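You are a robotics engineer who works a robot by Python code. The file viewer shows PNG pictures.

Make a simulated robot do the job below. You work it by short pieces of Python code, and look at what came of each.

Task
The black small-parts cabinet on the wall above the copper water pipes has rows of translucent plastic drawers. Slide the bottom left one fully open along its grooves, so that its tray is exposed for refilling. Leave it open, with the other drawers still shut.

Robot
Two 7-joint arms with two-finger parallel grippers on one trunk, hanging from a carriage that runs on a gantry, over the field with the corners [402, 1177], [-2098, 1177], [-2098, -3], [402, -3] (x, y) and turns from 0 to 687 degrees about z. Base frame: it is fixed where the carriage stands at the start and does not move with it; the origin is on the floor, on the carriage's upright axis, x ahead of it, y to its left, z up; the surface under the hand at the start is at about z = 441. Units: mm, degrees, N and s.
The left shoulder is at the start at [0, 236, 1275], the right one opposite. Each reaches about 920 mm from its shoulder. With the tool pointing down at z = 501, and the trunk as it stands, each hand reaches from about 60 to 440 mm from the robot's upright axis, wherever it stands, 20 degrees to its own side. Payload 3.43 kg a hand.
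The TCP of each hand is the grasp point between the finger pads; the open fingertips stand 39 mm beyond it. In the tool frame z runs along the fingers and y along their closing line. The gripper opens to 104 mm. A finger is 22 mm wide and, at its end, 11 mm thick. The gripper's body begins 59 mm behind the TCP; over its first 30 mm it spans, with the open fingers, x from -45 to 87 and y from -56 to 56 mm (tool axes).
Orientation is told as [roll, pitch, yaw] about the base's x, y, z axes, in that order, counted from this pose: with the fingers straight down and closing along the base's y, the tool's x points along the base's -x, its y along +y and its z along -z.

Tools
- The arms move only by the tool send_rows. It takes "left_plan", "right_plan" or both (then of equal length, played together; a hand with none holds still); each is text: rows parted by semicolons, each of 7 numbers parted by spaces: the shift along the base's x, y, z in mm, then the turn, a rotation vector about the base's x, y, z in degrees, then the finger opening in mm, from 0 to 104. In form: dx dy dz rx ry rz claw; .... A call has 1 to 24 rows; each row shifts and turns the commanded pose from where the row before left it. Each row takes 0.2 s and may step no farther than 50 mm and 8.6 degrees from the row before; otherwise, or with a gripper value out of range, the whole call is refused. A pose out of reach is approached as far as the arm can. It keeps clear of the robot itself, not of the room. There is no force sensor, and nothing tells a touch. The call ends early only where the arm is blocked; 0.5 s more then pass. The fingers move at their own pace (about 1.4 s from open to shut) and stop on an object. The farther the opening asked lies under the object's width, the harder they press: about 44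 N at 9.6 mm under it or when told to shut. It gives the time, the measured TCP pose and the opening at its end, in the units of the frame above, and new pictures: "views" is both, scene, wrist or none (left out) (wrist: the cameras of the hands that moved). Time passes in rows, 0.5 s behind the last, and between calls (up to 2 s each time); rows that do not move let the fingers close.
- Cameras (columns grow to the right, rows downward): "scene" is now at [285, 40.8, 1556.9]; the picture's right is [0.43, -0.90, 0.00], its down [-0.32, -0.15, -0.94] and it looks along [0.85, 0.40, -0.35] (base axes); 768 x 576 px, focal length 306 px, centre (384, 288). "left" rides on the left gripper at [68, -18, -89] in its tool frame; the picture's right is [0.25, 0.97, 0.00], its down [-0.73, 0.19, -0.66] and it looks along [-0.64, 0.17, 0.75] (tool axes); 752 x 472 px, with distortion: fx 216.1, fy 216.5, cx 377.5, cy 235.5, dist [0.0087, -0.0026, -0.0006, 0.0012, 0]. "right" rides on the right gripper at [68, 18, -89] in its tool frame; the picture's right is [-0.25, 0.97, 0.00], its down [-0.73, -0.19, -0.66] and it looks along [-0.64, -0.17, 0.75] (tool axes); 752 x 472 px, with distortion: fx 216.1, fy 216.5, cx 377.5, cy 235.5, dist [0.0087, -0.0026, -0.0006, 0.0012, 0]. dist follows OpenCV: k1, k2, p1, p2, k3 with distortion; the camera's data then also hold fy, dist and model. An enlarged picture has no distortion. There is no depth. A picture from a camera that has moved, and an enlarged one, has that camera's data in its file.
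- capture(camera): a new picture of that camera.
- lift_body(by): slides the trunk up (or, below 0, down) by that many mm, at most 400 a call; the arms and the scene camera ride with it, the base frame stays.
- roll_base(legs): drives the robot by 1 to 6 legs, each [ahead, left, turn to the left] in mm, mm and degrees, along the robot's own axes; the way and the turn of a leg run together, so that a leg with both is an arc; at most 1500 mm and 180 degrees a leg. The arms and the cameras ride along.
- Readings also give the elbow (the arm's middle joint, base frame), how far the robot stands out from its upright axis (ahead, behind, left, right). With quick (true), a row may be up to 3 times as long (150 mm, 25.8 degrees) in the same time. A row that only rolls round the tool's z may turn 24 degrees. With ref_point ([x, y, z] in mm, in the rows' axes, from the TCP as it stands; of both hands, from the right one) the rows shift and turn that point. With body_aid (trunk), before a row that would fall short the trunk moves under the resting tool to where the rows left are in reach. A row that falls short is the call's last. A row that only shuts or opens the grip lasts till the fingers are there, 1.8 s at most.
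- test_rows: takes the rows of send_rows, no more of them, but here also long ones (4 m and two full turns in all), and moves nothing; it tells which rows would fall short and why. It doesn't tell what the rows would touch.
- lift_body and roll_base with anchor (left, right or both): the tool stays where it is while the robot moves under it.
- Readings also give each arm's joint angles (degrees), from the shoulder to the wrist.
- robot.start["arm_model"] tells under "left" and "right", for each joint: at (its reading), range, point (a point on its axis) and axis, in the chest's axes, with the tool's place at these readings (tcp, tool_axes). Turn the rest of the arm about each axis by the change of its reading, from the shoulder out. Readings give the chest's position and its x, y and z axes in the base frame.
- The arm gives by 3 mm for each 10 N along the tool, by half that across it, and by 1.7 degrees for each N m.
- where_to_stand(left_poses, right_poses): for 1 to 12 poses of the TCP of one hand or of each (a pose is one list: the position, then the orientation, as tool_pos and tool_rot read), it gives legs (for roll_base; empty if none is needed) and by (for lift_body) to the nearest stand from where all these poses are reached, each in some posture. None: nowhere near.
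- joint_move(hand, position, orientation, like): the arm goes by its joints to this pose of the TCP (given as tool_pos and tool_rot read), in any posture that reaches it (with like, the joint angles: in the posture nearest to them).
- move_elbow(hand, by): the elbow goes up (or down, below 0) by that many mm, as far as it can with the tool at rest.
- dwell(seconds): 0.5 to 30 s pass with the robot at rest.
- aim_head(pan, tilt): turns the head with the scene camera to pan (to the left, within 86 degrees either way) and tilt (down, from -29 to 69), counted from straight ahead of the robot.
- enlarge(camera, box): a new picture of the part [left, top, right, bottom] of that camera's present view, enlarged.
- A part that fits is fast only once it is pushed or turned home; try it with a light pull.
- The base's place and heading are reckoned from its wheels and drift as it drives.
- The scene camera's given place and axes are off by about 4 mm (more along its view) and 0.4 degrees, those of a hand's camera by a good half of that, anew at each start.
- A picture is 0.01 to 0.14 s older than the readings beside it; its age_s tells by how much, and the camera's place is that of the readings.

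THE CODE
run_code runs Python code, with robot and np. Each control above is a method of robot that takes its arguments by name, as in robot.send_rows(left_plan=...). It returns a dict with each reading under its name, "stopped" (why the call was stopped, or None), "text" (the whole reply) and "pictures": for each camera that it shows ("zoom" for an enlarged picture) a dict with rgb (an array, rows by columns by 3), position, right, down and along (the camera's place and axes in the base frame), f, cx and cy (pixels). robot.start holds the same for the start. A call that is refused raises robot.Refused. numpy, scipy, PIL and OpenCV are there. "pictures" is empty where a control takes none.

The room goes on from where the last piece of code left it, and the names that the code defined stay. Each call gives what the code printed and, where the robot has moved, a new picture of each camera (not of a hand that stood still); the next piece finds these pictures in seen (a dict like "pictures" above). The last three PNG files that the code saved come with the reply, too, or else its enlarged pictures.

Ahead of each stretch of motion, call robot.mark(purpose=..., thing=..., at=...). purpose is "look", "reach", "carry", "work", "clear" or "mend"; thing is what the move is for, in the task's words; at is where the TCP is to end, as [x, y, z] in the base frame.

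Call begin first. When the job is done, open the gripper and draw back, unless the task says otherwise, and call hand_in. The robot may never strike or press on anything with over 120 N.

Request:
begin()

```text
The code runs in /workdir/runs/start0.
t: 0.0
left_tool_pos: [362.0, 310.7, 999.7]
left_tool_rot: [0.0, 0.0, 0.1]
left_width: 104.2
left_joint angles: [11.5, -46.7, 89.1, 75.6, 105.8, 163.9, 94.3]
left_elbow: [19.9, 241.6, 1073.4]
right_tool_pos: [549.9, 11.8, 999.8]
right_tool_rot: [0.0, -0.1, 0.1]
right_width: 103.9
right_joint angles: [-24.2, 57.6, -26.4, 86.9, 105.8, 163.9, 130.1]
right_elbow: [228.4, -131.5, 1071.9]
trunk travel left (down, up): [-609.0, 31.0]
robot x, y, heading: [-1.3, -0.2, -0.0]
stands out: [613.0, 198.0, 376.0, 330.0]
chest position: [0.3, 0.3, 1274.1]
chest axes: [[1.0, 0.0, 0.0], [0.0, 1.0, 0.0], [0.0, 0.0, 1.0]]
head pan, tilt: [25.4, 20.5]
at 0 s; pictures: scene, right, left
```

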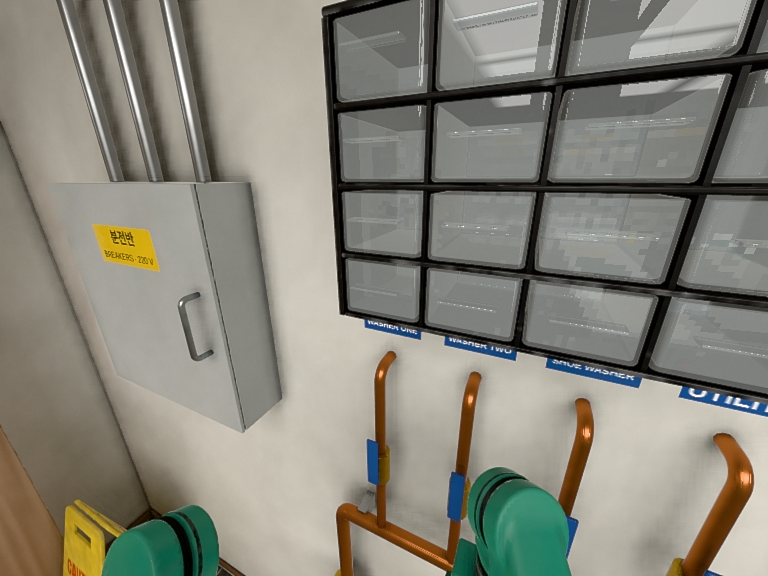

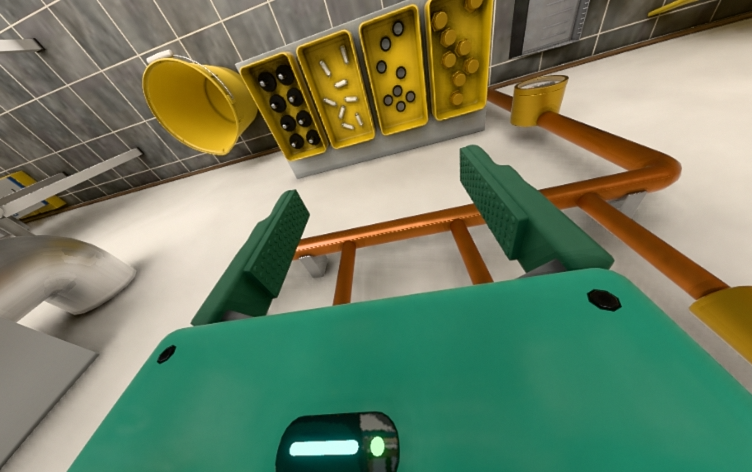

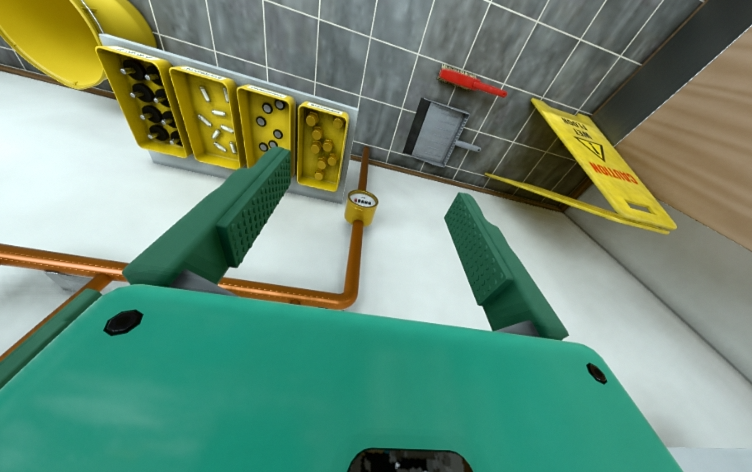

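```python
s=robot.start
print(s.keys())
print(s['arm_model'])
for k,v in s['pictures'].items():
    print(k,{a:b for a,b in v.items() if a!='rgb'})
r=robot.enlarge(camera='scene',box=[320,230,448,350])
print({a:b for a,b in r['pictures']['zoom'].items() if a!='rgb'})
r2=robot.enlarge(camera='scene',box=[320,170,620,395])
```

```text
dict_keys(['stopped', 'text', 't', 'left_tool_pos', 'left_tool_rot', 'left_width', 'left_joint angles', 'left_elbow', 'right_tool_pos', 'right_tool_rot', 'right_width', 'right_joint angles', 'right_elbow', 'trunk travel left (down, up)', 'robot x, y, heading', 'stands out', 'chest position', 'chest axes', 'head pan, tilt', 'pictures', 'arm_model'])
{'left': {'at': [11.54, -46.66, 89.13, 75.57, 105.82, 163.86, 94.28], 'range': [[-107.0, 107.0], [-66.0, 124.0], [-26.0, 95.0], [2.0, 147.0], [-164.0, 164.0], [-164.0, 164.0], [-172.0, 172.0]], 'point': [[0.0, 235.9, 102.8], [0.0, 235.9, 0.0], [-115.2, 212.4, -111.0], [18.9, 239.8, -204.9], [140.4, 264.6, -181.4], [361.8, 309.8, -61.0], [361.8, 309.8, -131.0]], 'axis': [[0.0, 0.0, 1.0], [0.2001, -0.9798, 0.0], [0.2001, -0.9798, 0.0], [0.2001, -0.9798, 0.0], [-0.8647, -0.1766, -0.4702], [-0.8635, 0.0646, 0.5001], [0.0, 0.0, 1.0]], 'slides': [False, False, False, False, False, False, False], 'tcp': [361.8, 309.8, -275.5], 'tool_axes': [[-1.0, 0.0, 0.0], [0.0, 1.0, 0.0], [0.0, 0.0, -1.0]]}, 'right': {'at': [-24.25, 57.61, -26.36, 86.87, 105.83, 163.86, 130.08], 'range': [[-107.0, 107.0], [-66.0, 124.0], [-26.0, 95.0], [2.0, 147.0], [-164.0, 164.0], [-164.0, 164.0], [-172.0, 172.0]], 'point': [[0.0, -235.9, 102.8], [0.0, -235.9, 0.0], [124.5, -179.8, -86.6], [230.2, -132.2, -205.4], [343.2, -81.3, -181.7], [549.2, 11.5, -61.0], [549.3, 11.5, -131.0]], 'axis': [[0.0, 0.0, -1.0], [0.4107, -0.9118, 0.0],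 [0.4107, -0.9118, 0.0], [0.4107, -0.9118, 0.0], [0.8042, 0.3622, 0.4713], [0.6632, 0.5578, -0.499], [0.0012, 0.0006, -1.0]], 'slides': [False, False, False, False, False, False, False], 'tcp': [549.4, 11.6, -275.5], 'tool_axes': [[-1.0, 0.0001, -0.0012], [0.0001, 1.0, 0.0006], [0.0012, 0.0006, -1.0]]}}
scene {'position': array([ 285. ,   40.8, 1556.9]), 'right': array([ 0.4295, -0.9031,  0.    ]), 'down': array([-0.3156, -0.1501, -0.9369]), 'along': array([ 0.8461,  0.4024, -0.3495]), 'f': 305.5, 'cx': 384.0, 'cy': 288.0, 'age_s': 0.037}
right {'position': array([ 483.3,   30.2, 1087.9]), 'right': array([0.252 , 0.9678, 0.0014]), 'down': array([ 0.728 , -0.1906,  0.6586]), 'along': array([ 0.6376, -0.1649, -0.7526]), 'f': 216.1, 'cx': 377.5, 'cy': 235.5, 'fy': 216.5, 'dist': array([ 0.0087, -0.0026, -0.0006,  0.0012,  0.    ]), 'model': 'radial', 'age_s': 0.027}
left {'position': array([ 294.2,  292.2, 1090.5]), 'right': array([-2.517e-01,  9.678e-01, -4.000e-04]), 'down': array([0.7294, 0.19  , 0.6572]), 'along': array([ 0.6361,  0.1652, -0.7537]), 'f': 216.1, 'cx': 377.5, 'cy': 235.5, 'fy': 216.5, 'dist': array([ 0.0087, -0.0026, -0.0006,  0.0012,  0.    ]), 'model': 'radial', 'age_s': 0.039}
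{'position': array([ 285. ,   40.8, 1556.9]), 'right': array([ 0.4295, -0.9031,  0.    ]), 'down': array([-0.3156, -0.1501, -0.9369]), 'along': array([ 0.8461,  0.4024, -0.3495]), 'f': 1466.6, 'cx': 384.0, 'cy': 278.4, 'age_s': 0.037}
at 0 s; pictures: 002_zoom.png, 003_zoom.png
```

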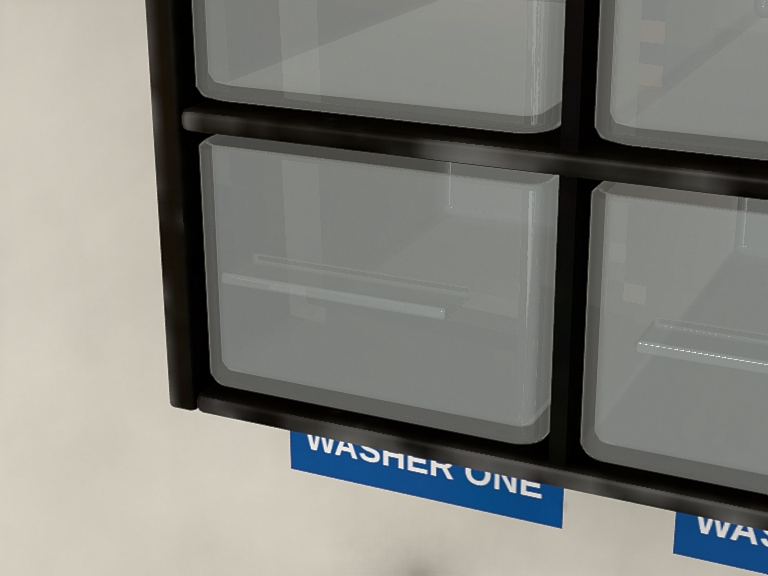

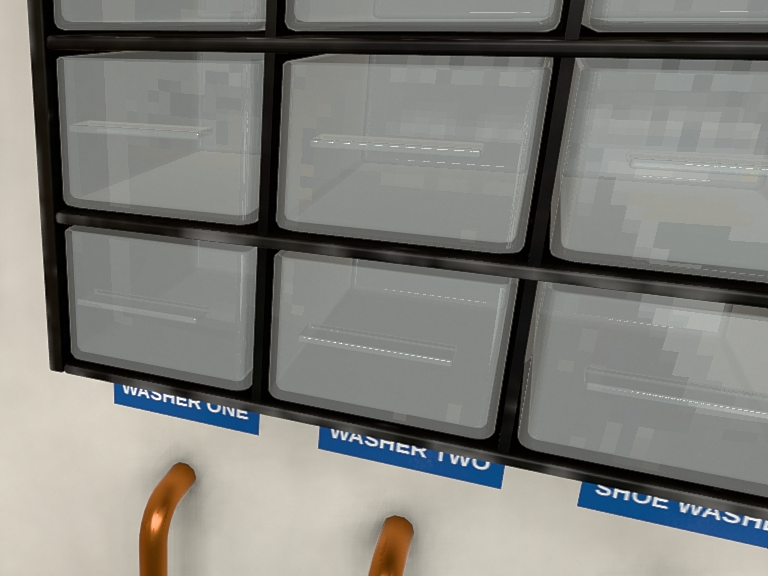

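```python
import cv2
from PIL import Image
P0=s['pictures']
Z0=r['pictures']['zoom']; Z1=r2['pictures']['zoom']
def ray(c,u,v):
    if 'dist' in c and c['dist'] is not None:
        K=np.array([[c['f'],0,c['cx']],[0,c['fy'],c['cy']],[0,0,1]])
        p=cv2.undistortPoints(np.array([[[u,v]]],float),K,np.array(c['dist']))[0,0]
    else:
        p=[(u-c['cx'])/c['f'],(v-c['cy'])/c['f']]
    d=c['right']*p[0]+c['down']*p[1]+c['along']
    return d/np.linalg.norm(d)
def proj(c,X):
    X=np.atleast_2d(np.array(X,float))-c['position']
    Y=np.stack([X@c['right'],X@c['down'],X@c['along']],1)
    if 'dist' in c and c['dist'] is not None:
        K=np.array([[c['f'],0,c['cx']],[0,c['fy'],c['cy']],[0,0,1]])
        return cv2.projectPoints(Y,np.zeros(3),np.zeros(3),K,np.array(c['dist']))[0][:,0]
    return np.stack([c['cx']+c['f']*Y[:,0]/Y[:,2],c['cy']+c['f']*Y[:,1]/Y[:,2]],1)
def tri(obs):
    A=np.zeros((3,3));b=np.zeros(3)
    for c,u,v in obs:
        d=ray(c,u,v);M=np.eye(3)-np.outer(d,d);A+=M;b+=M@c['position']
    X=np.linalg.solve(A,b)
    return X,[np.round(proj(c,X)[0]-[u,v],1) for c,u,v in obs]
def onx(c,u,v,x):
    d=ray(c,u,v);return c['position']+d*(x-c['position'][0])/d[0]
def stretch(img,lo,hi,name,scale=1):
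    a=np.clip((img.astype(float)-lo)/(hi-lo),0,1)*255
    im=Image.fromarray(a.astype(np.uint8))
    if scale!=1: im=im.resize((int(im.width*scale),int(im.height*scale)),Image.LANCZOS)
    im.save(name)
stretch(Z0['rgb'],90,160,'a.png',1.5)
stretch(Z1['rgb'],90,170,'b.png',1.5)
S=P0['scene']
# horizontal lines
for a,b in [((341,314),(768,400)),((339,106),(768,57)),((345,255),(768,302))]:
    n=np.cross(ray(S,*a),ray(S,*b)); d=np.cross(n,[0,0,1]); print(d/np.linalg.norm(d))
# pipe corner: scene / left / right
print(tri([(S,346,511),(P0['left'],349,299),(P0['right'],668,168)]))
print(tri([(S,381,529),(P0['right'],584,196)]))
for x in (600,650,700):
    print(x,[onx(Z0,*p,x).round() for p in [(200,135),(560,175),(549,445),(210,385)]])
```

```text
[-0.02787916  0.9996113   0.        ]
[-0.02682418 -0.99964017  0.        ]
[-0.04227942  0.99910583  0.        ]
(array([672.59329956, 326.4655514 , 847.40986384]), [array([-2.5, -2.1]), array([-2.7, -1.6]), array([-1.4,  0.6])])
(array([660.8021906 , 222.91647625, 874.92335509]), [array([ 1.5, -1.8]), array([ 2. , -3.8])])
600 [array([ 600.,  244., 1458.]), array([ 600.,  145., 1460.]), array([ 600.,  145., 1390.]), array([ 600.,  244., 1387.])]
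650 [array([ 650.,  276., 1443.]), array([ 650.,  162., 1444.]), array([ 650.,  161., 1363.]), array([ 650.,  276., 1360.])]
700 [array([ 700.,  308., 1427.]), array([ 700.,  178., 1429.]), array([ 700.,  178., 1337.]), array([ 700.,  309., 1332.])]
at 0 s; pictures: a.png, b.png
```

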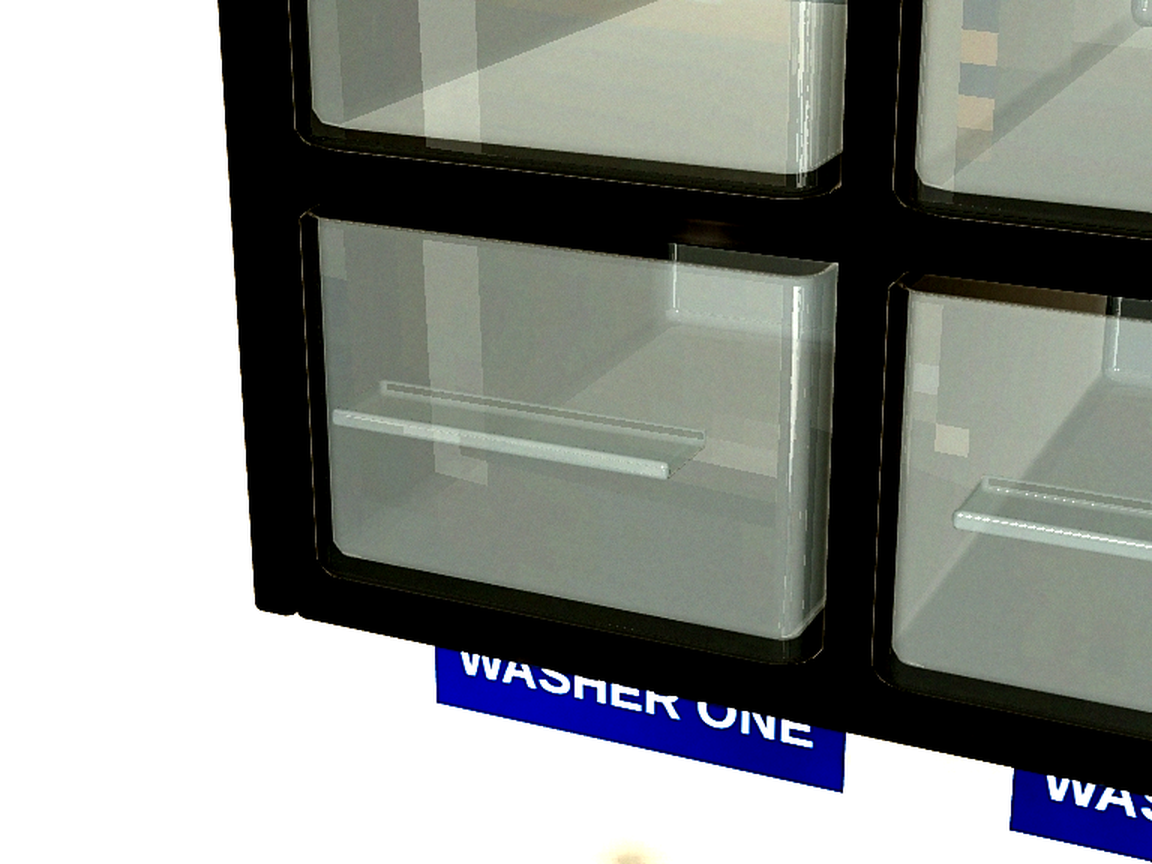

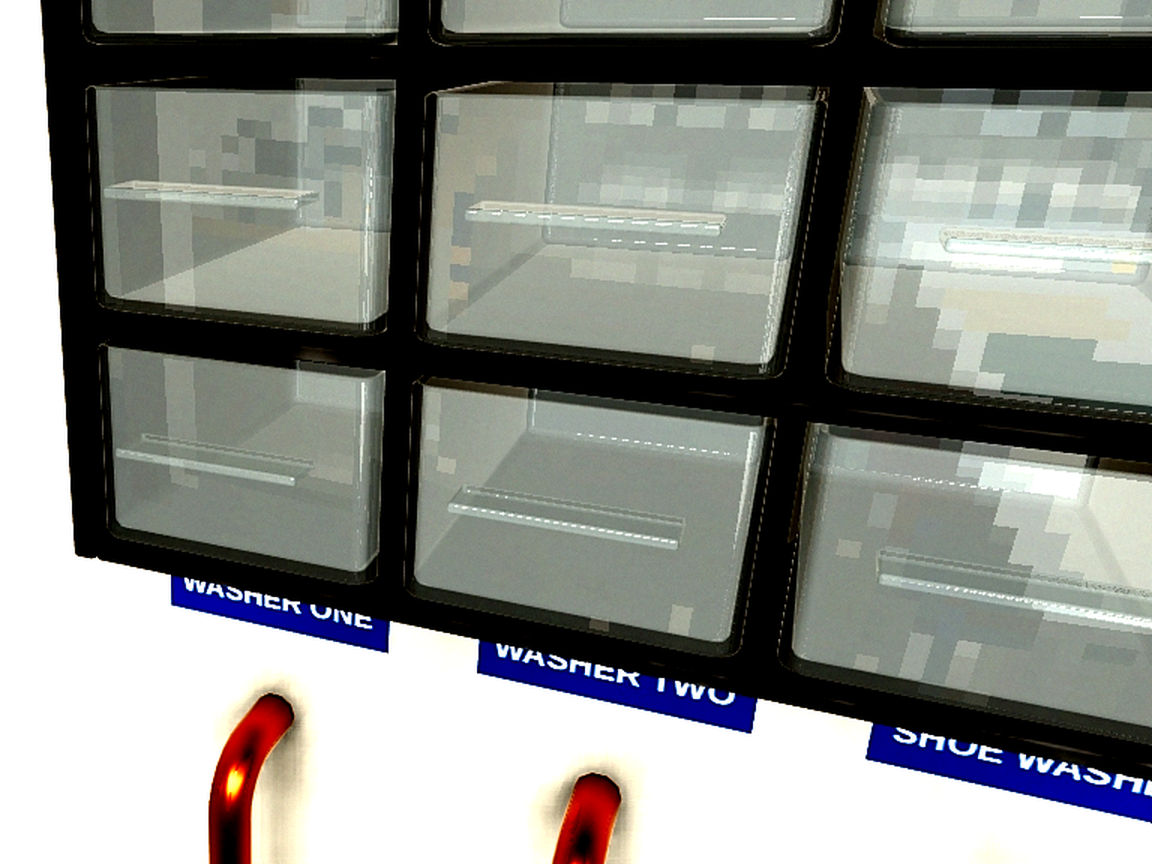

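```python
for rot in ([90,0,-90],[-90,0,90]):
    w=robot.where_to_stand(left_poses=[[x,185,1410]+rot for x in (470,530,400)])
    print(rot,w['text'])
robot.mark(purpose='look',thing='bottom left drawer of the small-parts cabinet',at=[362,311,1000])
h=robot.aim_head(pan=-5,tilt=20.5)
print(h['text'])
S2=h['pictures']['scene']
for x in (560,600): print(proj(S2,[onx(Z0,*p,x) for p in [(170,100),(600,150),(560,530),(170,410)]]))
```

```text
[90, 0, -90] legs: []
by: 0.0
[-90, 0, 90] legs: []
by: 0.0
t: 1.4
left_tool_pos: [362.0, 310.7, 999.7]
left_tool_rot: [0.0, 0.0, 0.1]
left_width: 104.2
left_joint angles: [11.5, -46.7, 89.1, 75.6, 105.8, 163.9, 94.3]
left_elbow: [19.9, 241.6, 1073.4]
right_tool_pos: [549.9, 11.8, 999.8]
right_tool_rot: [0.0, -0.1, 0.1]
right_width: 103.9
right_joint angles: [-24.2, 57.6, -26.4, 86.9, 105.8, 163.9, 130.1]
right_elbow: [228.4, -131.5, 1071.9]
trunk travel left (down, up): [-609.0, 31.0]
robot x, y, heading: [-1.3, -0.2, -0.0]
stands out: [613.0, 198.0, 376.0, 330.0]
chest position: [0.3, 0.3, 1274.1]
chest axes: [[1.0, 0.0, 0.0], [0.0, 1.0, 0.0], [0.0, 0.0, 1.0]]
head pan, tilt: [-4.9, 20.5]
[[ 80.47554826 273.95823493]
 [206.69980168 270.51741147]
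 [220.21607101 357.49352563]
 [104.44605862 355.03317268]]
[[ 89.42937376 273.36313605]
 [214.65231426 269.96028468]
 [227.2867783  356.54222935]
 [112.4174495  354.05789037]]
at 1 s; pictures: scene
```

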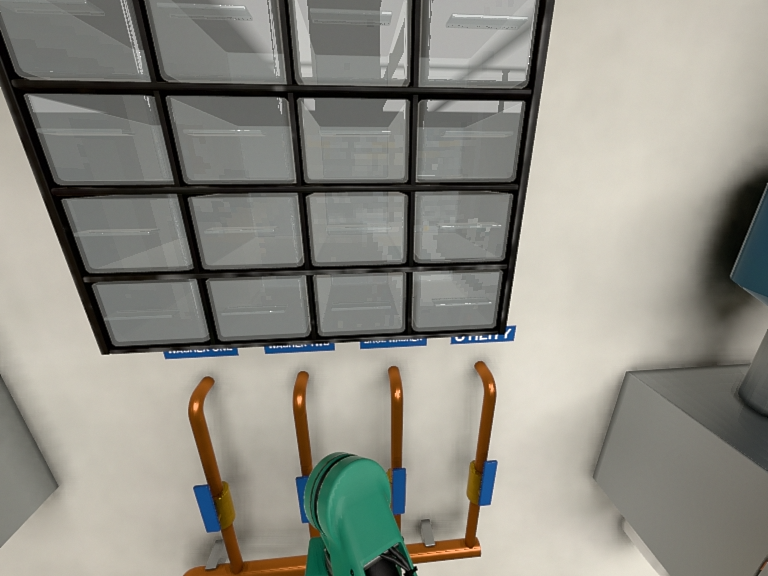

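```python
Z2=robot.enlarge(camera='scene',box=[76,255,236,375])['pictures']['zoom']
print({a:b for a,b in Z2.items() if a!='rgb'})
Image.fromarray(Z2['rgb']).save('a.png')
stretch(Z2['rgb'],90,160,'b.png',1.5)
Z3=robot.enlarge(camera='scene',box=[190,250,540,400])['pictures']['zoom']
stretch(Z3['rgb'],60,190,'c.png',1.5)
```

```text
{'position': array([ 293.8,   -7.8, 1556.9]), 'right': array([-0.0862, -0.9963,  0.    ]), 'down': array([-0.3482,  0.0301, -0.9369]), 'along': array([ 0.9335, -0.0807, -0.3495]), 'f': 1466.6, 'cx': 1478.4, 'cy': 158.4, 'age_s': 0.026}
at 1 s; pictures: a.png, b.png, c.png
```

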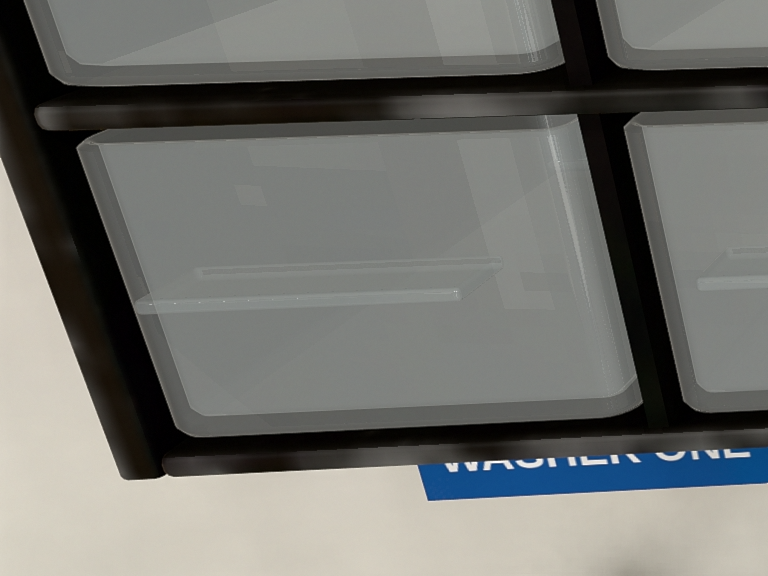

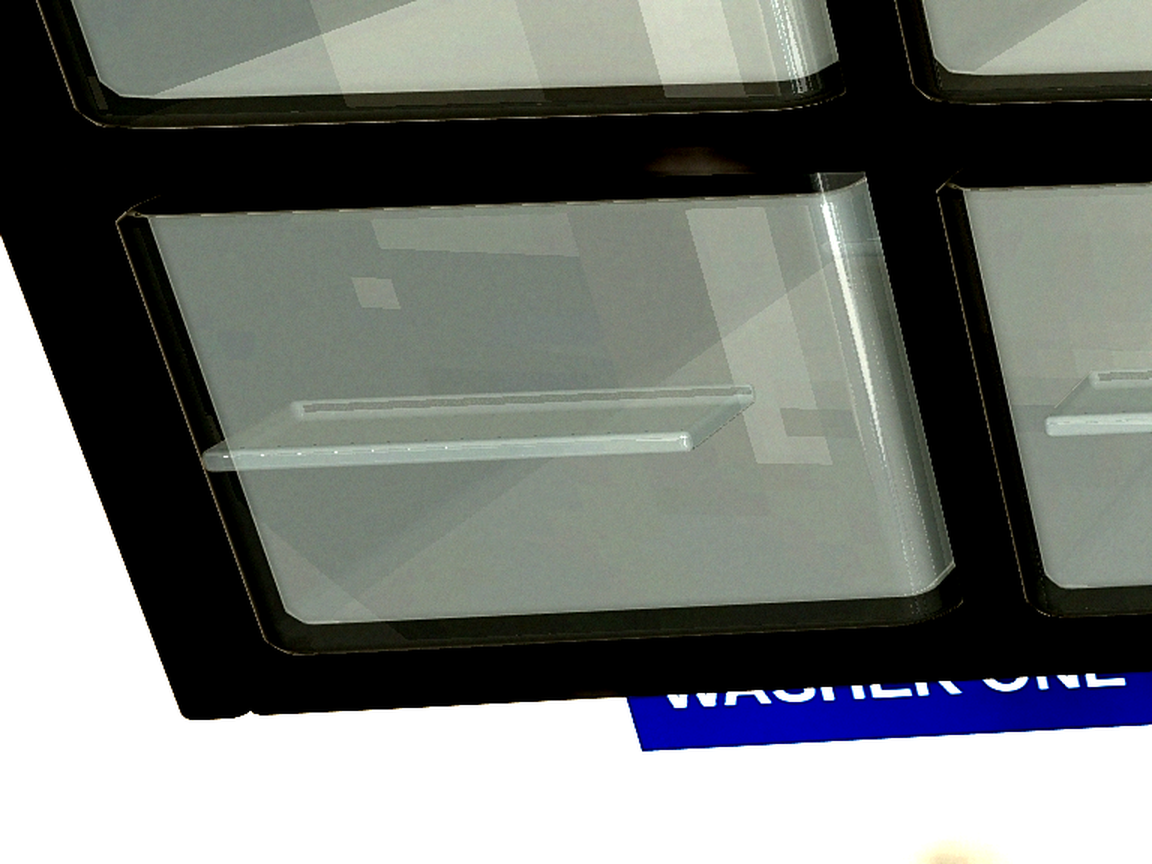

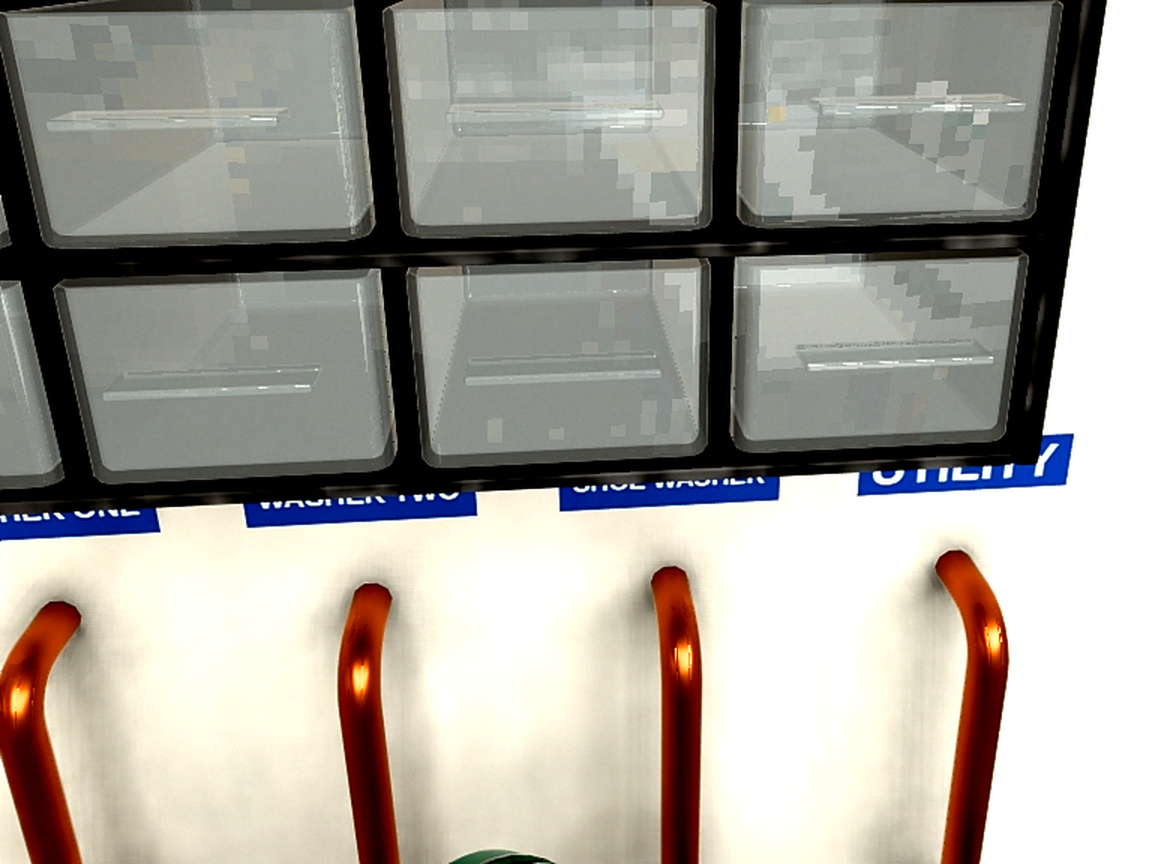

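```python
k=1/1.5
pairs={'tabFL':((334,416),(206,461)),'tabFR':((668,471),(688,441)),'tabBL':((383,386),(294,409)),'tabBR':((702,438),(750,393)),
'cornerBL':((257,607),(184,717)),'notch':((298,612),(250,711)),'label':((437,702),(642,750)),'drawTL':((302,219),(117,222))}
T={}
for n,(a,b) in pairs.items():
    X,e=tri([(Z0,a[0]*k,a[1]*k),(Z2,b[0]*k,b[1]*k)]);T[n]=X;print(n,X.round(1),e)
for a,b in [((103,353),(506,333)),((14,84),(531,93)),((55,192),(518,187)),((84,279),(508,266))]:
    n=np.cross(ray(S2,*a),ray(S2,*b)); d=np.cross(n,[0,0,1]); print(d/np.linalg.norm(d))
for n,a,b in [('g1',(430,97),(157,88)),('g2',(427,187),(182,190)),('g3',(556,83),(291,91)),('g4',(542,187),(303,189)),('g5',(702,190),(413,188)),('g6',(665,293),(411,269)),('pipe1',(391,356),(209,381)),('pipe4',(723,440),(480,367)),('pipe3',(582,404),(394,371))]:
    print(n,tri([(S,*a),(S2,*b)]))
```

```text
tabFL [ 534.9  197.8 1447.5] [array([-0.1,  1.4]), array([-0.1, -1.9])]
tabFR [ 534.   145.8 1448.3] [array([-0.2,  1.8]), array([-0.2, -2.1])]
tabBL [ 547.7  197.2 1448. ] [array([-0.1,  1.4]), array([-0.2, -1.9])]
tabBR [ 549.8  147.4 1447.2] [array([-0.1,  1.8]), array([-0.2, -2.2])]
cornerBL [ 547.9  221.7 1407.1] [array([-0.2,  1.2]), array([-0. , -1.7])]
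notch [ 548.6  214.5 1407.3] [array([-0.2,  1.7]), array([-0.1, -2.3])]
label [ 693.7  272.  1309.2] [array([-0.2,  1.4]), array([-0.1, -1.9])]
drawTL [ 551.2  212.1 1470.6] [array([-0.1,  1.7]), array([-0.3, -2.2])]
[-0.0114458   0.99993449  0.        ]
[-0.01850627 -0.99982874  0.        ]
[-0.15275865  0.98826352  0.        ]
[-0.01771329  0.99984311  0.        ]
g1 (array([ 554.48677667,  128.37891772, 1613.69204456]), [array([0., 1.]), array([-0.3, -1.1])])
g2 (array([ 558.42028734,  128.67162777, 1545.64680316]), [array([-0. ,  0.6]), array([-0.2, -0.7])])
g3 (array([ 570.08102031,   39.6318961 , 1617.22377056]), [array([-0.2,  1.5]), array([-0.2, -1.4])])
g4 (array([ 569.79467564,   37.08894459, 1546.14945344]), [array([-0.2,  1.5]), array([-0.2, -1.4])])
g5 (array([ 556.63835192,  -54.59076397, 1546.71675436]), [array([-0.3,  1.1]), array([-0. , -0.8])])
g6 (array([ 563.57183719,  -56.33747515, 1474.32884946]), [array([-0. ,  0.5]), array([-0.1, -0.4])])
pipe1 (array([ 709.85608863,  229.10029354, 1255.44487166]), [array([ 0. , -0.1]), array([-0. ,  0.1])])
pipe4 (array([ 689.94464364, -194.34699702, 1271.65787754]), [array([0.4, 1.5]), array([-0.3, -1. ])])
pipe3 (array([ 701.12624452,  -58.82591964, 1263.70532382]), [array([0.1, 0.7]), array([-0.1, -0.6])])
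at 1 s; pictures: none, as the robot has not moved
```

```python
from scipy.spatial.transform import Rotation as Rot, Slerp
from scipy.optimize import least_squares
AM=s['arm_model']['left']
chest=np.array(s['chest position'])
def fk(q,M=AM,full=False):
    R=np.eye(3);t=np.zeros(3);pts=[]
    for i in range(7):
        p=np.array(M['point'][i]);a=np.array(M['axis'][i]);a=a/np.linalg.norm(a)
        pts.append(R@p+t+chest)
        Ri=Rot.from_rotvec(a*np.radians(q[i]-M['at'][i])).as_matrix()
        t=t+R@(p-Ri@p);R=R@Ri
    X=R@np.array(M['tcp'])+t+chest
    Rt=R@np.array(M['tool_axes']).T
    return (X,Rt,np.array(pts)) if full else (X,Rt)
R0=np.diag([-1.,1,-1])
def Rtool(rpy): return Rot.from_euler('xyz',rpy,degrees=True).as_matrix()@R0
rg=np.array(AM['range'])
def ik(X,R,q0,w=0.02):
    def f(q):
        x,r=fk(q);return np.r_[x-X,Rot.from_matrix(r@R.T).as_rotvec()*300,w*(q-q0)]
    o=least_squares(f,np.clip(q0,rg[:,0]+.1,rg[:,1]-.1),bounds=(rg[:,0],rg[:,1]))
    return o.x,np.linalg.norm(o.fun[:6])
def rows_from(poses,widths):
    out=[]
    for (a,Ra),(b,Rb),w in zip(poses[:-1],poses[1:],widths):
        rv=Rot.from_matrix(Rb@Ra.T).as_rotvec(degrees=True)
        out.append(' '.join('%.2f'%v for v in list(b-a)+list(rv)+[w]))
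    return '; '.join(out)
Xs=np.array(s['left_tool_pos']);Rs=Rtool(s['left_tool_rot'])
for rot in ([90,0,-90],[-90,0,90]):
    Rg=Rtool(rot);Xg=np.array([440,172,1447.])
    sl=Slerp([0,1],Rot.from_matrix([Rs,Rg]))
    N=16
    poses=[(Xs+(Xg-Xs)*t,sl(t).as_matrix()) for t in np.linspace(0,1,N+1)]
    poses+=[(np.array([x,172,1447.]),Rg) for x in (475,507,460,420,380,340)]
    print(rot,robot.test_rows(left_plan=rows_from(poses,[30]*len(poses)))['text'])
    q=np.array(AM['at'])
    for X,R in poses:
        q,e=ik(X,R,q);print(X.round(),q.round(),round(e,1),fk(q,full=True)[2][[2,3,5]].round().tolist())
```

```text
[90, 0, -90] left hand would fall short: row 22 (row 22: the arm would meet the robot's body; short by 20.0 mm and 0.0 degrees; the last pose is in reach with the trunk moved by -100.0 mm; with body_aid the robot looks for a place from which the rows are in reach)
[ 362.  311. 1000.] [ 12. -47.  90.  75. 106. 164.  94.] 0.0 [[-115.0, 212.0, 1163.0], [19.0, 240.0, 1070.0], [362.0, 311.0, 1214.0]]
[ 367.  302. 1028.] [  8. -48.  90.  81. 104. 161.  94.] 0.0 [[-119.0, 219.0, 1166.0], [16.0, 238.0, 1070.0], [350.0, 286.0, 1241.0]]
[ 372.  293. 1056.] [  5. -49.  90.  85. 103. 158.  94.] 0.0 [[-121.0, 226.0, 1167.0], [14.0, 237.0, 1071.0], [337.0, 264.0, 1265.0]]
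[ 377.  285. 1084.] [  1. -49.  90.  89. 102. 155.  93.] 0.0 [[-121.0, 234.0, 1167.0], [14.0, 237.0, 1070.0], [324.0, 243.0, 1287.0]]
[ 382.  276. 1112.] [ -2. -48.  90.  93. 101. 151.  93.] 0.0 [[-120.0, 241.0, 1166.0], [15.0, 236.0, 1070.0], [310.0, 224.0, 1307.0]]
[ 386.  267. 1139.] [ -6. -47.  89.  96. 100. 147.  92.] 0.0 [[-118.0, 248.0, 1164.0], [18.0, 235.0, 1070.0], [296.0, 207.0, 1324.0]]
[ 391.  259. 1167.] [ -9. -46.  89.  98. 100. 143.  91.] 0.0 [[-115.0, 254.0, 1162.0], [21.0, 233.0, 1069.0], [283.0, 192.0, 1340.0]]
[ 396.  250. 1195.] [-12. -44.  89. 100. 100. 138.  90.] 0.0 [[-111.0, 259.0, 1159.0], [26.0, 231.0, 1069.0], [270.0, 180.0, 1354.0]]
[ 401.  241. 1223.] [-14. -43.  88. 102. 101. 133.  89.] 0.0 [[-106.0, 264.0, 1155.0], [32.0, 228.0, 1069.0], [258.0, 170.0, 1366.0]]
[ 406.  233. 1251.] [-17. -41.  88. 103. 102. 128.  88.] 0.0 [[-100.0, 266.0, 1151.0], [38.0, 225.0, 1069.0], [247.0, 162.0, 1378.0]]
[ 411.  224. 1279.] [-18. -38.  87. 104. 104. 122.  86.] 0.0 [[-95.0, 268.0, 1147.0], [44.0, 222.0, 1069.0], [238.0, 157.0, 1388.0]]
[ 416.  215. 1307.] [-19. -36.  87. 105. 107. 116.  84.] 0.0 [[-89.0, 268.0, 1143.0], [51.0, 218.0, 1070.0], [231.0, 155.0, 1397.0]]
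[ 420.  207. 1335.] [-20. -34.  87. 105. 111. 111.  82.] 0.0 [[-84.0, 267.0, 1139.0], [59.0, 215.0, 1072.0], [225.0, 154.0, 1407.0]]
[ 425.  198. 1363.] [-20. -31.  87. 104. 116. 105.  79.] 0.0 [[-78.0, 265.0, 1136.0], [67.0, 212.0, 1075.0], [222.0, 156.0, 1416.0]]
[ 430.  189. 1391.] [-19. -28.  87. 103. 122. 100.  75.] 0.0 [[-72.0, 261.0, 1132.0], [77.0, 210.0, 1079.0], [221.0, 160.0, 1426.0]]
[ 435.  181. 1419.] [-18. -25.  87. 102. 129.  95.  72.] 0.0 [[-65.0, 257.0, 1128.0], [88.0, 208.0, 1085.0], [222.0, 165.0, 1436.0]]
[ 440.  172. 1447.] [-16. -21.  87. 100. 137.  91.  67.] 0.0 [[-57.0, 252.0, 1124.0], [100.0, 208.0, 1092.0], [225.0, 172.0, 1447.0]]
[ 475.  172. 1447.] [-14. -16.  86.  93. 140.  87.  69.] 0.0 [[-43.0, 247.0, 1119.0], [117.0, 207.0, 1099.0], [260.0, 172.0, 1447.0]]
[ 507.  172. 1447.] [-12. -11.  84.  86. 143.  84.  70.] 0.0 [[-29.0, 243.0, 1115.0], [133.0, 207.0, 1106.0], [292.0, 172.0, 1447.0]]
[ 460.  172. 1447.] [-15. -18.  86.  96. 139.  89.  68.] 0.0 [[-48.0, 249.0, 1120.0], [111.0, 207.0, 1095.0], [246.0, 172.0, 1447.0]]
[ 420.  172. 1447.] [-17. -23.  87. 104. 134.  93.  66.] 0.0 [[-61.0, 255.0, 1126.0], [93.0, 207.0, 1087.0], [206.0, 172.0, 1447.0]]
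[ 380.  172. 1447.] [-21. -29.  88. 112. 129.  98.  64.] 0.0 [[-72.0, 264.0, 1132.0], [75.0, 207.0, 1081.0], [166.0, 172.0, 1447.0]]
[ 340.  172. 1447.] [-27. -34.  88. 119. 121. 102.  61.] 0.0 [[-80.0, 277.0, 1140.0], [57.0, 207.0, 1076.0], [126.0, 172.0, 1447.0]]
[-90, 0, 90] left hand would fall short: row 11, 12, 13, 14, 15, 16, 18, 21, 22 (row 11: joint 6, 7 at its end (1 is at the shoulder); short by 28.0 mm and 8.0 degrees; the last pose is in reach with the trunk moved by -100.0 mm; with body_aid the robot looks for a place from which the rows are in reach)
[ 362.  311. 1000.] [ 12. -47.  90.  75. 106. 164.  94.] 0.0 [[-115.0, 212.0, 1163.0], [19.0, 240.0, 1070.0], [362.0, 311.0, 1214.0]]
[ 367.  302. 1028.] [ 13. -48.  92.  78. 111. 164. 100.] 0.0 [[-117.0, 209.0, 1166.0], [19.0, 241.0, 1075.0], [350.0, 318.0, 1241.0]]
[ 372.  293. 1056.] [ 14. -48.  92.  81. 117. 164. 106.] 0.0 [[-116.0, 206.0, 1166.0], [20.0, 241.0, 1076.0], [337.0, 323.0, 1265.0]]
[ 377.  285. 1084.] [ 16. -46.  91.  86. 122. 164. 113.] 0.0 [[-112.0, 205.0, 1162.0], [23.0, 243.0, 1073.0], [324.0, 327.0, 1287.0]]
[ 382.  276. 1112.] [ 17. -42.  87.  91. 128. 164. 120.] 0.0 [[-104.0, 205.0, 1155.0], [30.0, 245.0, 1066.0], [310.0, 328.0, 1307.0]]
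[ 386.  267. 1139.] [ 17. -37.  81.  97. 132. 164. 128.] 0.0 [[-92.0, 208.0, 1144.0], [42.0, 249.0, 1055.0], [296.0, 328.0, 1324.0]]
[ 391.  259. 1167.] [ 17. -29.  74. 103. 137. 163. 138.] 0.0 [[-75.0, 212.0, 1133.0], [58.0, 254.0, 1044.0], [283.0, 325.0, 1340.0]]
[ 396.  250. 1195.] [ 17. -22.  66. 109. 143. 159. 150.] 0.0 [[-58.0, 218.0, 1124.0], [76.0, 260.0, 1035.0], [270.0, 320.0, 1354.0]]
[ 401.  241. 1223.] [ 17. -16.  60. 114. 149. 154. 163.] 0.0 [[-42.0, 224.0, 1119.0], [92.0, 264.0, 1030.0], [258.0, 313.0, 1366.0]]
[ 406.  233. 1251.] [ 15.  -4.  47. 122. 150. 153. 172.] 0.0 [[-10.0, 234.0, 1113.0], [124.0, 270.0, 1021.0], [247.0, 303.0, 1378.0]]
[ 411.  224. 1279.] [ 13.  22.  14. 141. 138. 164. 172.] 3.4 [[59.0, 249.0, 1124.0], [181.0, 277.0, 1015.0], [238.0, 290.0, 1389.0]]
[ 416.  215. 1307.] [  7.  25.  15. 141. 128. 164. 172.] 30.7 [[69.0, 245.0, 1128.0], [200.0, 261.0, 1028.0], [232.0, 265.0, 1405.0]]
[ 420.  207. 1335.] [ -1.  35.   4. 147. 115. 164. 172.] 51.2 [[94.0, 235.0, 1142.0], [225.0, 233.0, 1040.0], [223.0, 233.0, 1419.0]]
[ 425.  198. 1363.] [ -9.  41.   3. 147. 101. 164. 172.] 65.0 [[105.0, 220.0, 1152.0], [242.0, 198.0, 1061.0], [210.0, 203.0, 1438.0]]
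[ 430.  189. 1391.] [-16.  48.  -0. 147.  89. 164. 172.] 74.9 [[116.0, 203.0, 1166.0], [256.0, 162.0, 1086.0], [197.0, 179.0, 1460.0]]
[ 435.  181. 1419.] [-21.  56.  -4. 147.  80. 164. 172.] 85.0 [[125.0, 187.0, 1183.0], [265.0, 132.0, 1114.0], [183.0, 164.0, 1482.0]]
[ 440.  172. 1447.] [-25.  64.  -8. 147.  73. 164. 172.] 98.5 [[131.0, 175.0, 1202.0], [271.0, 109.0, 1142.0], [170.0, 156.0, 1504.0]]
[ 475.  172. 1447.] [-22.  67. -13. 146.  76. 164. 172.] 119.1 [[138.0, 181.0, 1211.0], [280.0, 123.0, 1147.0], [195.0, 158.0, 1514.0]]
[ 507.  172. 1447.] [-19.  68. -13. 141.  80. 164. 172.] 137.6 [[142.0, 187.0, 1214.0], [288.0, 136.0, 1153.0], [220.0, 160.0, 1525.0]]
[ 460.  172. 1447.] [-23.  66. -12. 147.  75. 164. 172.] 110.2 [[136.0, 178.0, 1208.0], [277.0, 117.0, 1144.0], [184.0, 157.0, 1509.0]]
[ 420.  172. 1447.] [-27.  61.  -3. 147.  71. 164. 172.] 86.7 [[126.0, 172.0, 1196.0], [266.0, 100.0, 1141.0], [157.0, 156.0, 1499.0]]
[ 380.  172. 1447.] [-31.  56.   5. 147.  67. 164. 172.] 63.1 [[115.0, 167.0, 1183.0], [252.0, 85.0, 1137.0], [129.0, 159.0, 1488.0]]
[ 340.  172. 1447.] [-35.  50.  14. 147.  64. 164. 172.] 39.3 [[103.0, 165.0, 1171.0], [236.0, 73.0, 1134.0], [103.0, 165.0, 1476.0]]
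at 1 s; pictures: scene
```

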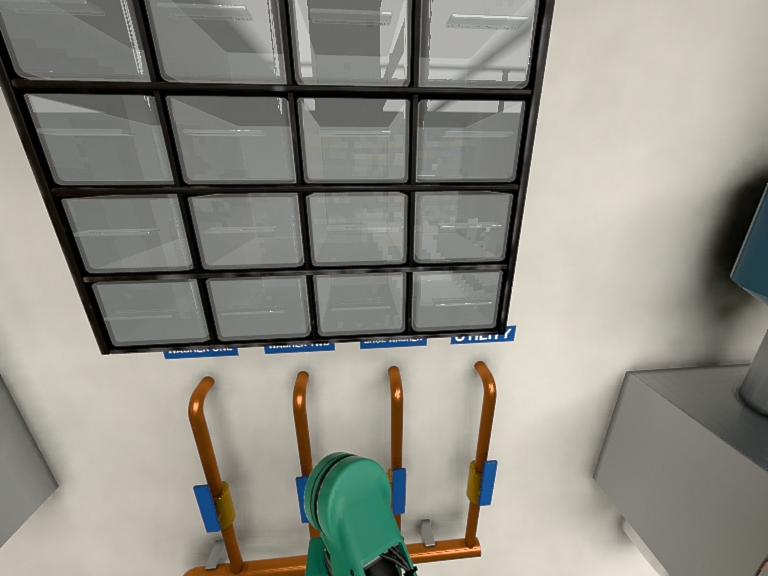

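```python
def ony(c,u,v,y):
    d=ray(c,u,v);return c['position']+d*(y-c['position'][1])/d[1]
print('back corner',ony(Z0,670*k,318*k,209),'front',onx(Z0,338*k,552*k,552))
Rg=Rtool([90,0,-90])
def prof(N,a=4):
    v=np.minimum(np.minimum(np.arange(1,N+1),np.arange(N,0,-1)),a).astype(float)
    return np.r_[0,np.cumsum(v)/v.sum()]
Xg=np.array([462,172,1447.])
sl=Slerp([0,1],Rot.from_matrix([Rs,Rg]))
base=[(Xs+(Xg-Xs)*t,sl(t).as_matrix()) for t in np.linspace(0,1,9)]
for tail in ([[507,172,1447],[440,172,1447],[380,172,1447],[362,172,1447],[355,200,1447],[345,260,1447],[330,320,1420]],
             [[507,172,1447],[440,172,1447],[380,172,1447],[362,172,1447],[355,172,1447],[350,172,1447],[345,172,1447]],
             [[507,172,1447],[440,172,1447],[380,172,1447],[362,172,1447],[360,200,1447],[360,260,1440],[360,320,1400]]):
    poses=base+[(np.array(x,float),Rg) for x in tail]
    print(robot.test_rows(left_plan=rows_from(poses,[30]*len(poses)))['text'])
```

```text
back corner [ 683.81660694  209.         1417.5307958 ] front [ 552.          208.77429835 1417.73313882]
left hand would fall short: row 13, 14, 15 (row 13: the arm would meet the robot's body; short by 22.0 mm and 0.0 degrees; the last pose is in reach with the trunk moved by -100.0 mm; with body_aid the robot looks for a place from which the rows are in reach)
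left hand would fall short: row 13, 14, 15 (row 13: the arm would meet the robot's body; short by 6.0 mm and 0.0 degrees; the last pose is in reach with the trunk moved by -50.0 mm; with body_aid the robot looks for a place from which the rows are in reach)
left hand would fall short: row 13, 14, 15 (row 13: the arm would meet the robot's body; short by 12.0 mm and 0.0 degrees; another posture of the arm reaches the last pose; with body_aid the robot looks for a place from which the rows are in reach)
at 1 s; pictures: scene
```

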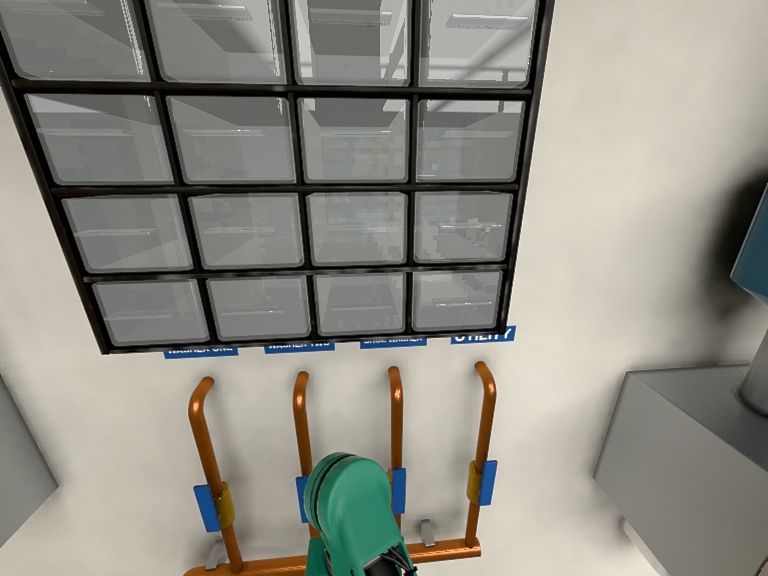

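```python
Xg=np.array([562,172,1447.])
base=[(Xs+(Xg-Xs)*t,sl(t).as_matrix()) for t in np.linspace(0,1,9)]
tail=[[590,172,1447],[615,172,1447],[570,172,1447],[520,172,1447],[470,172,1447],[430,172,1447],[390,172,1447]]
poses=base+[(np.array(x,float),Rg) for x in tail]
tt=robot.test_rows(left_plan=rows_from(poses,[30]*len(poses)));print(tt['text'])
if 'short' not in tt['text'] or 'no row' in tt['text'].lower():
    robot.mark(purpose='reach',thing='bottom left drawer (stand back to make room for its stroke)',at=[262,311,1000])
    b=robot.roll_base(legs=[[-100,0,0]]);print(b['text'])
    S3=b['pictures']['scene']
    c=proj(S3,[541,172,1442])[0];print(c)
    Z4=robot.enlarge(camera='scene',box=[int(c[0]-64),int(c[1]-48),int(c[0]+64),int(c[1]+48)])['pictures']['zoom']
    stretch(Z4['rgb'],90,160,'a.png',1.5)
    print({n:(proj(Z4,X)[0]*1.5).round() for n,X in T.items()})
```

```text
every row is in reach
t: 2.7
left_tool_pos: [263.8, 310.5, 1000.3]
left_tool_rot: [0.0, 0.0, 0.1]
left_width: 104.2
left_joint angles: [11.5, -46.6, 89.1, 75.6, 105.8, 163.9, 94.3]
left_elbow: [-79.6, 241.7, 1069.9]
right_tool_pos: [450.8, 11.8, 999.7]
right_tool_rot: [0.0, -0.1, 0.1]
right_width: 103.9
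right_joint angles: [-24.2, 57.6, -26.4, 86.9, 105.8, 163.8, 130.1]
right_elbow: [129.2, -132.1, 1067.9]
trunk travel left (down, up): [-609.0, 31.0]
robot x, y, heading: [-98.6, -1.0, -0.2]
stands out: [613.0, 198.0, 376.0, 330.0]
chest position: [-99.5, 1.0, 1275.6]
chest axes: [[1.0, -0.0007, 0.0], [0.0007, 1.0, 0.0], [0.0, 0.0, 1.0]]
head pan, tilt: [-5.0, 20.5]
[200.17413605 281.69499706]
{'tabFL': array([325., 418.]), 'tabFR': array([761., 403.]), 'tabBL': array([386., 382.]), 'tabBR': array([799., 373.]), 'cornerBL': array([264., 682.]), 'notch': array([324., 676.]), 'label': array([556., 844.]), 'drawTL': array([233., 205.])}
at 3 s; pictures: scene, right, left, a.png
```

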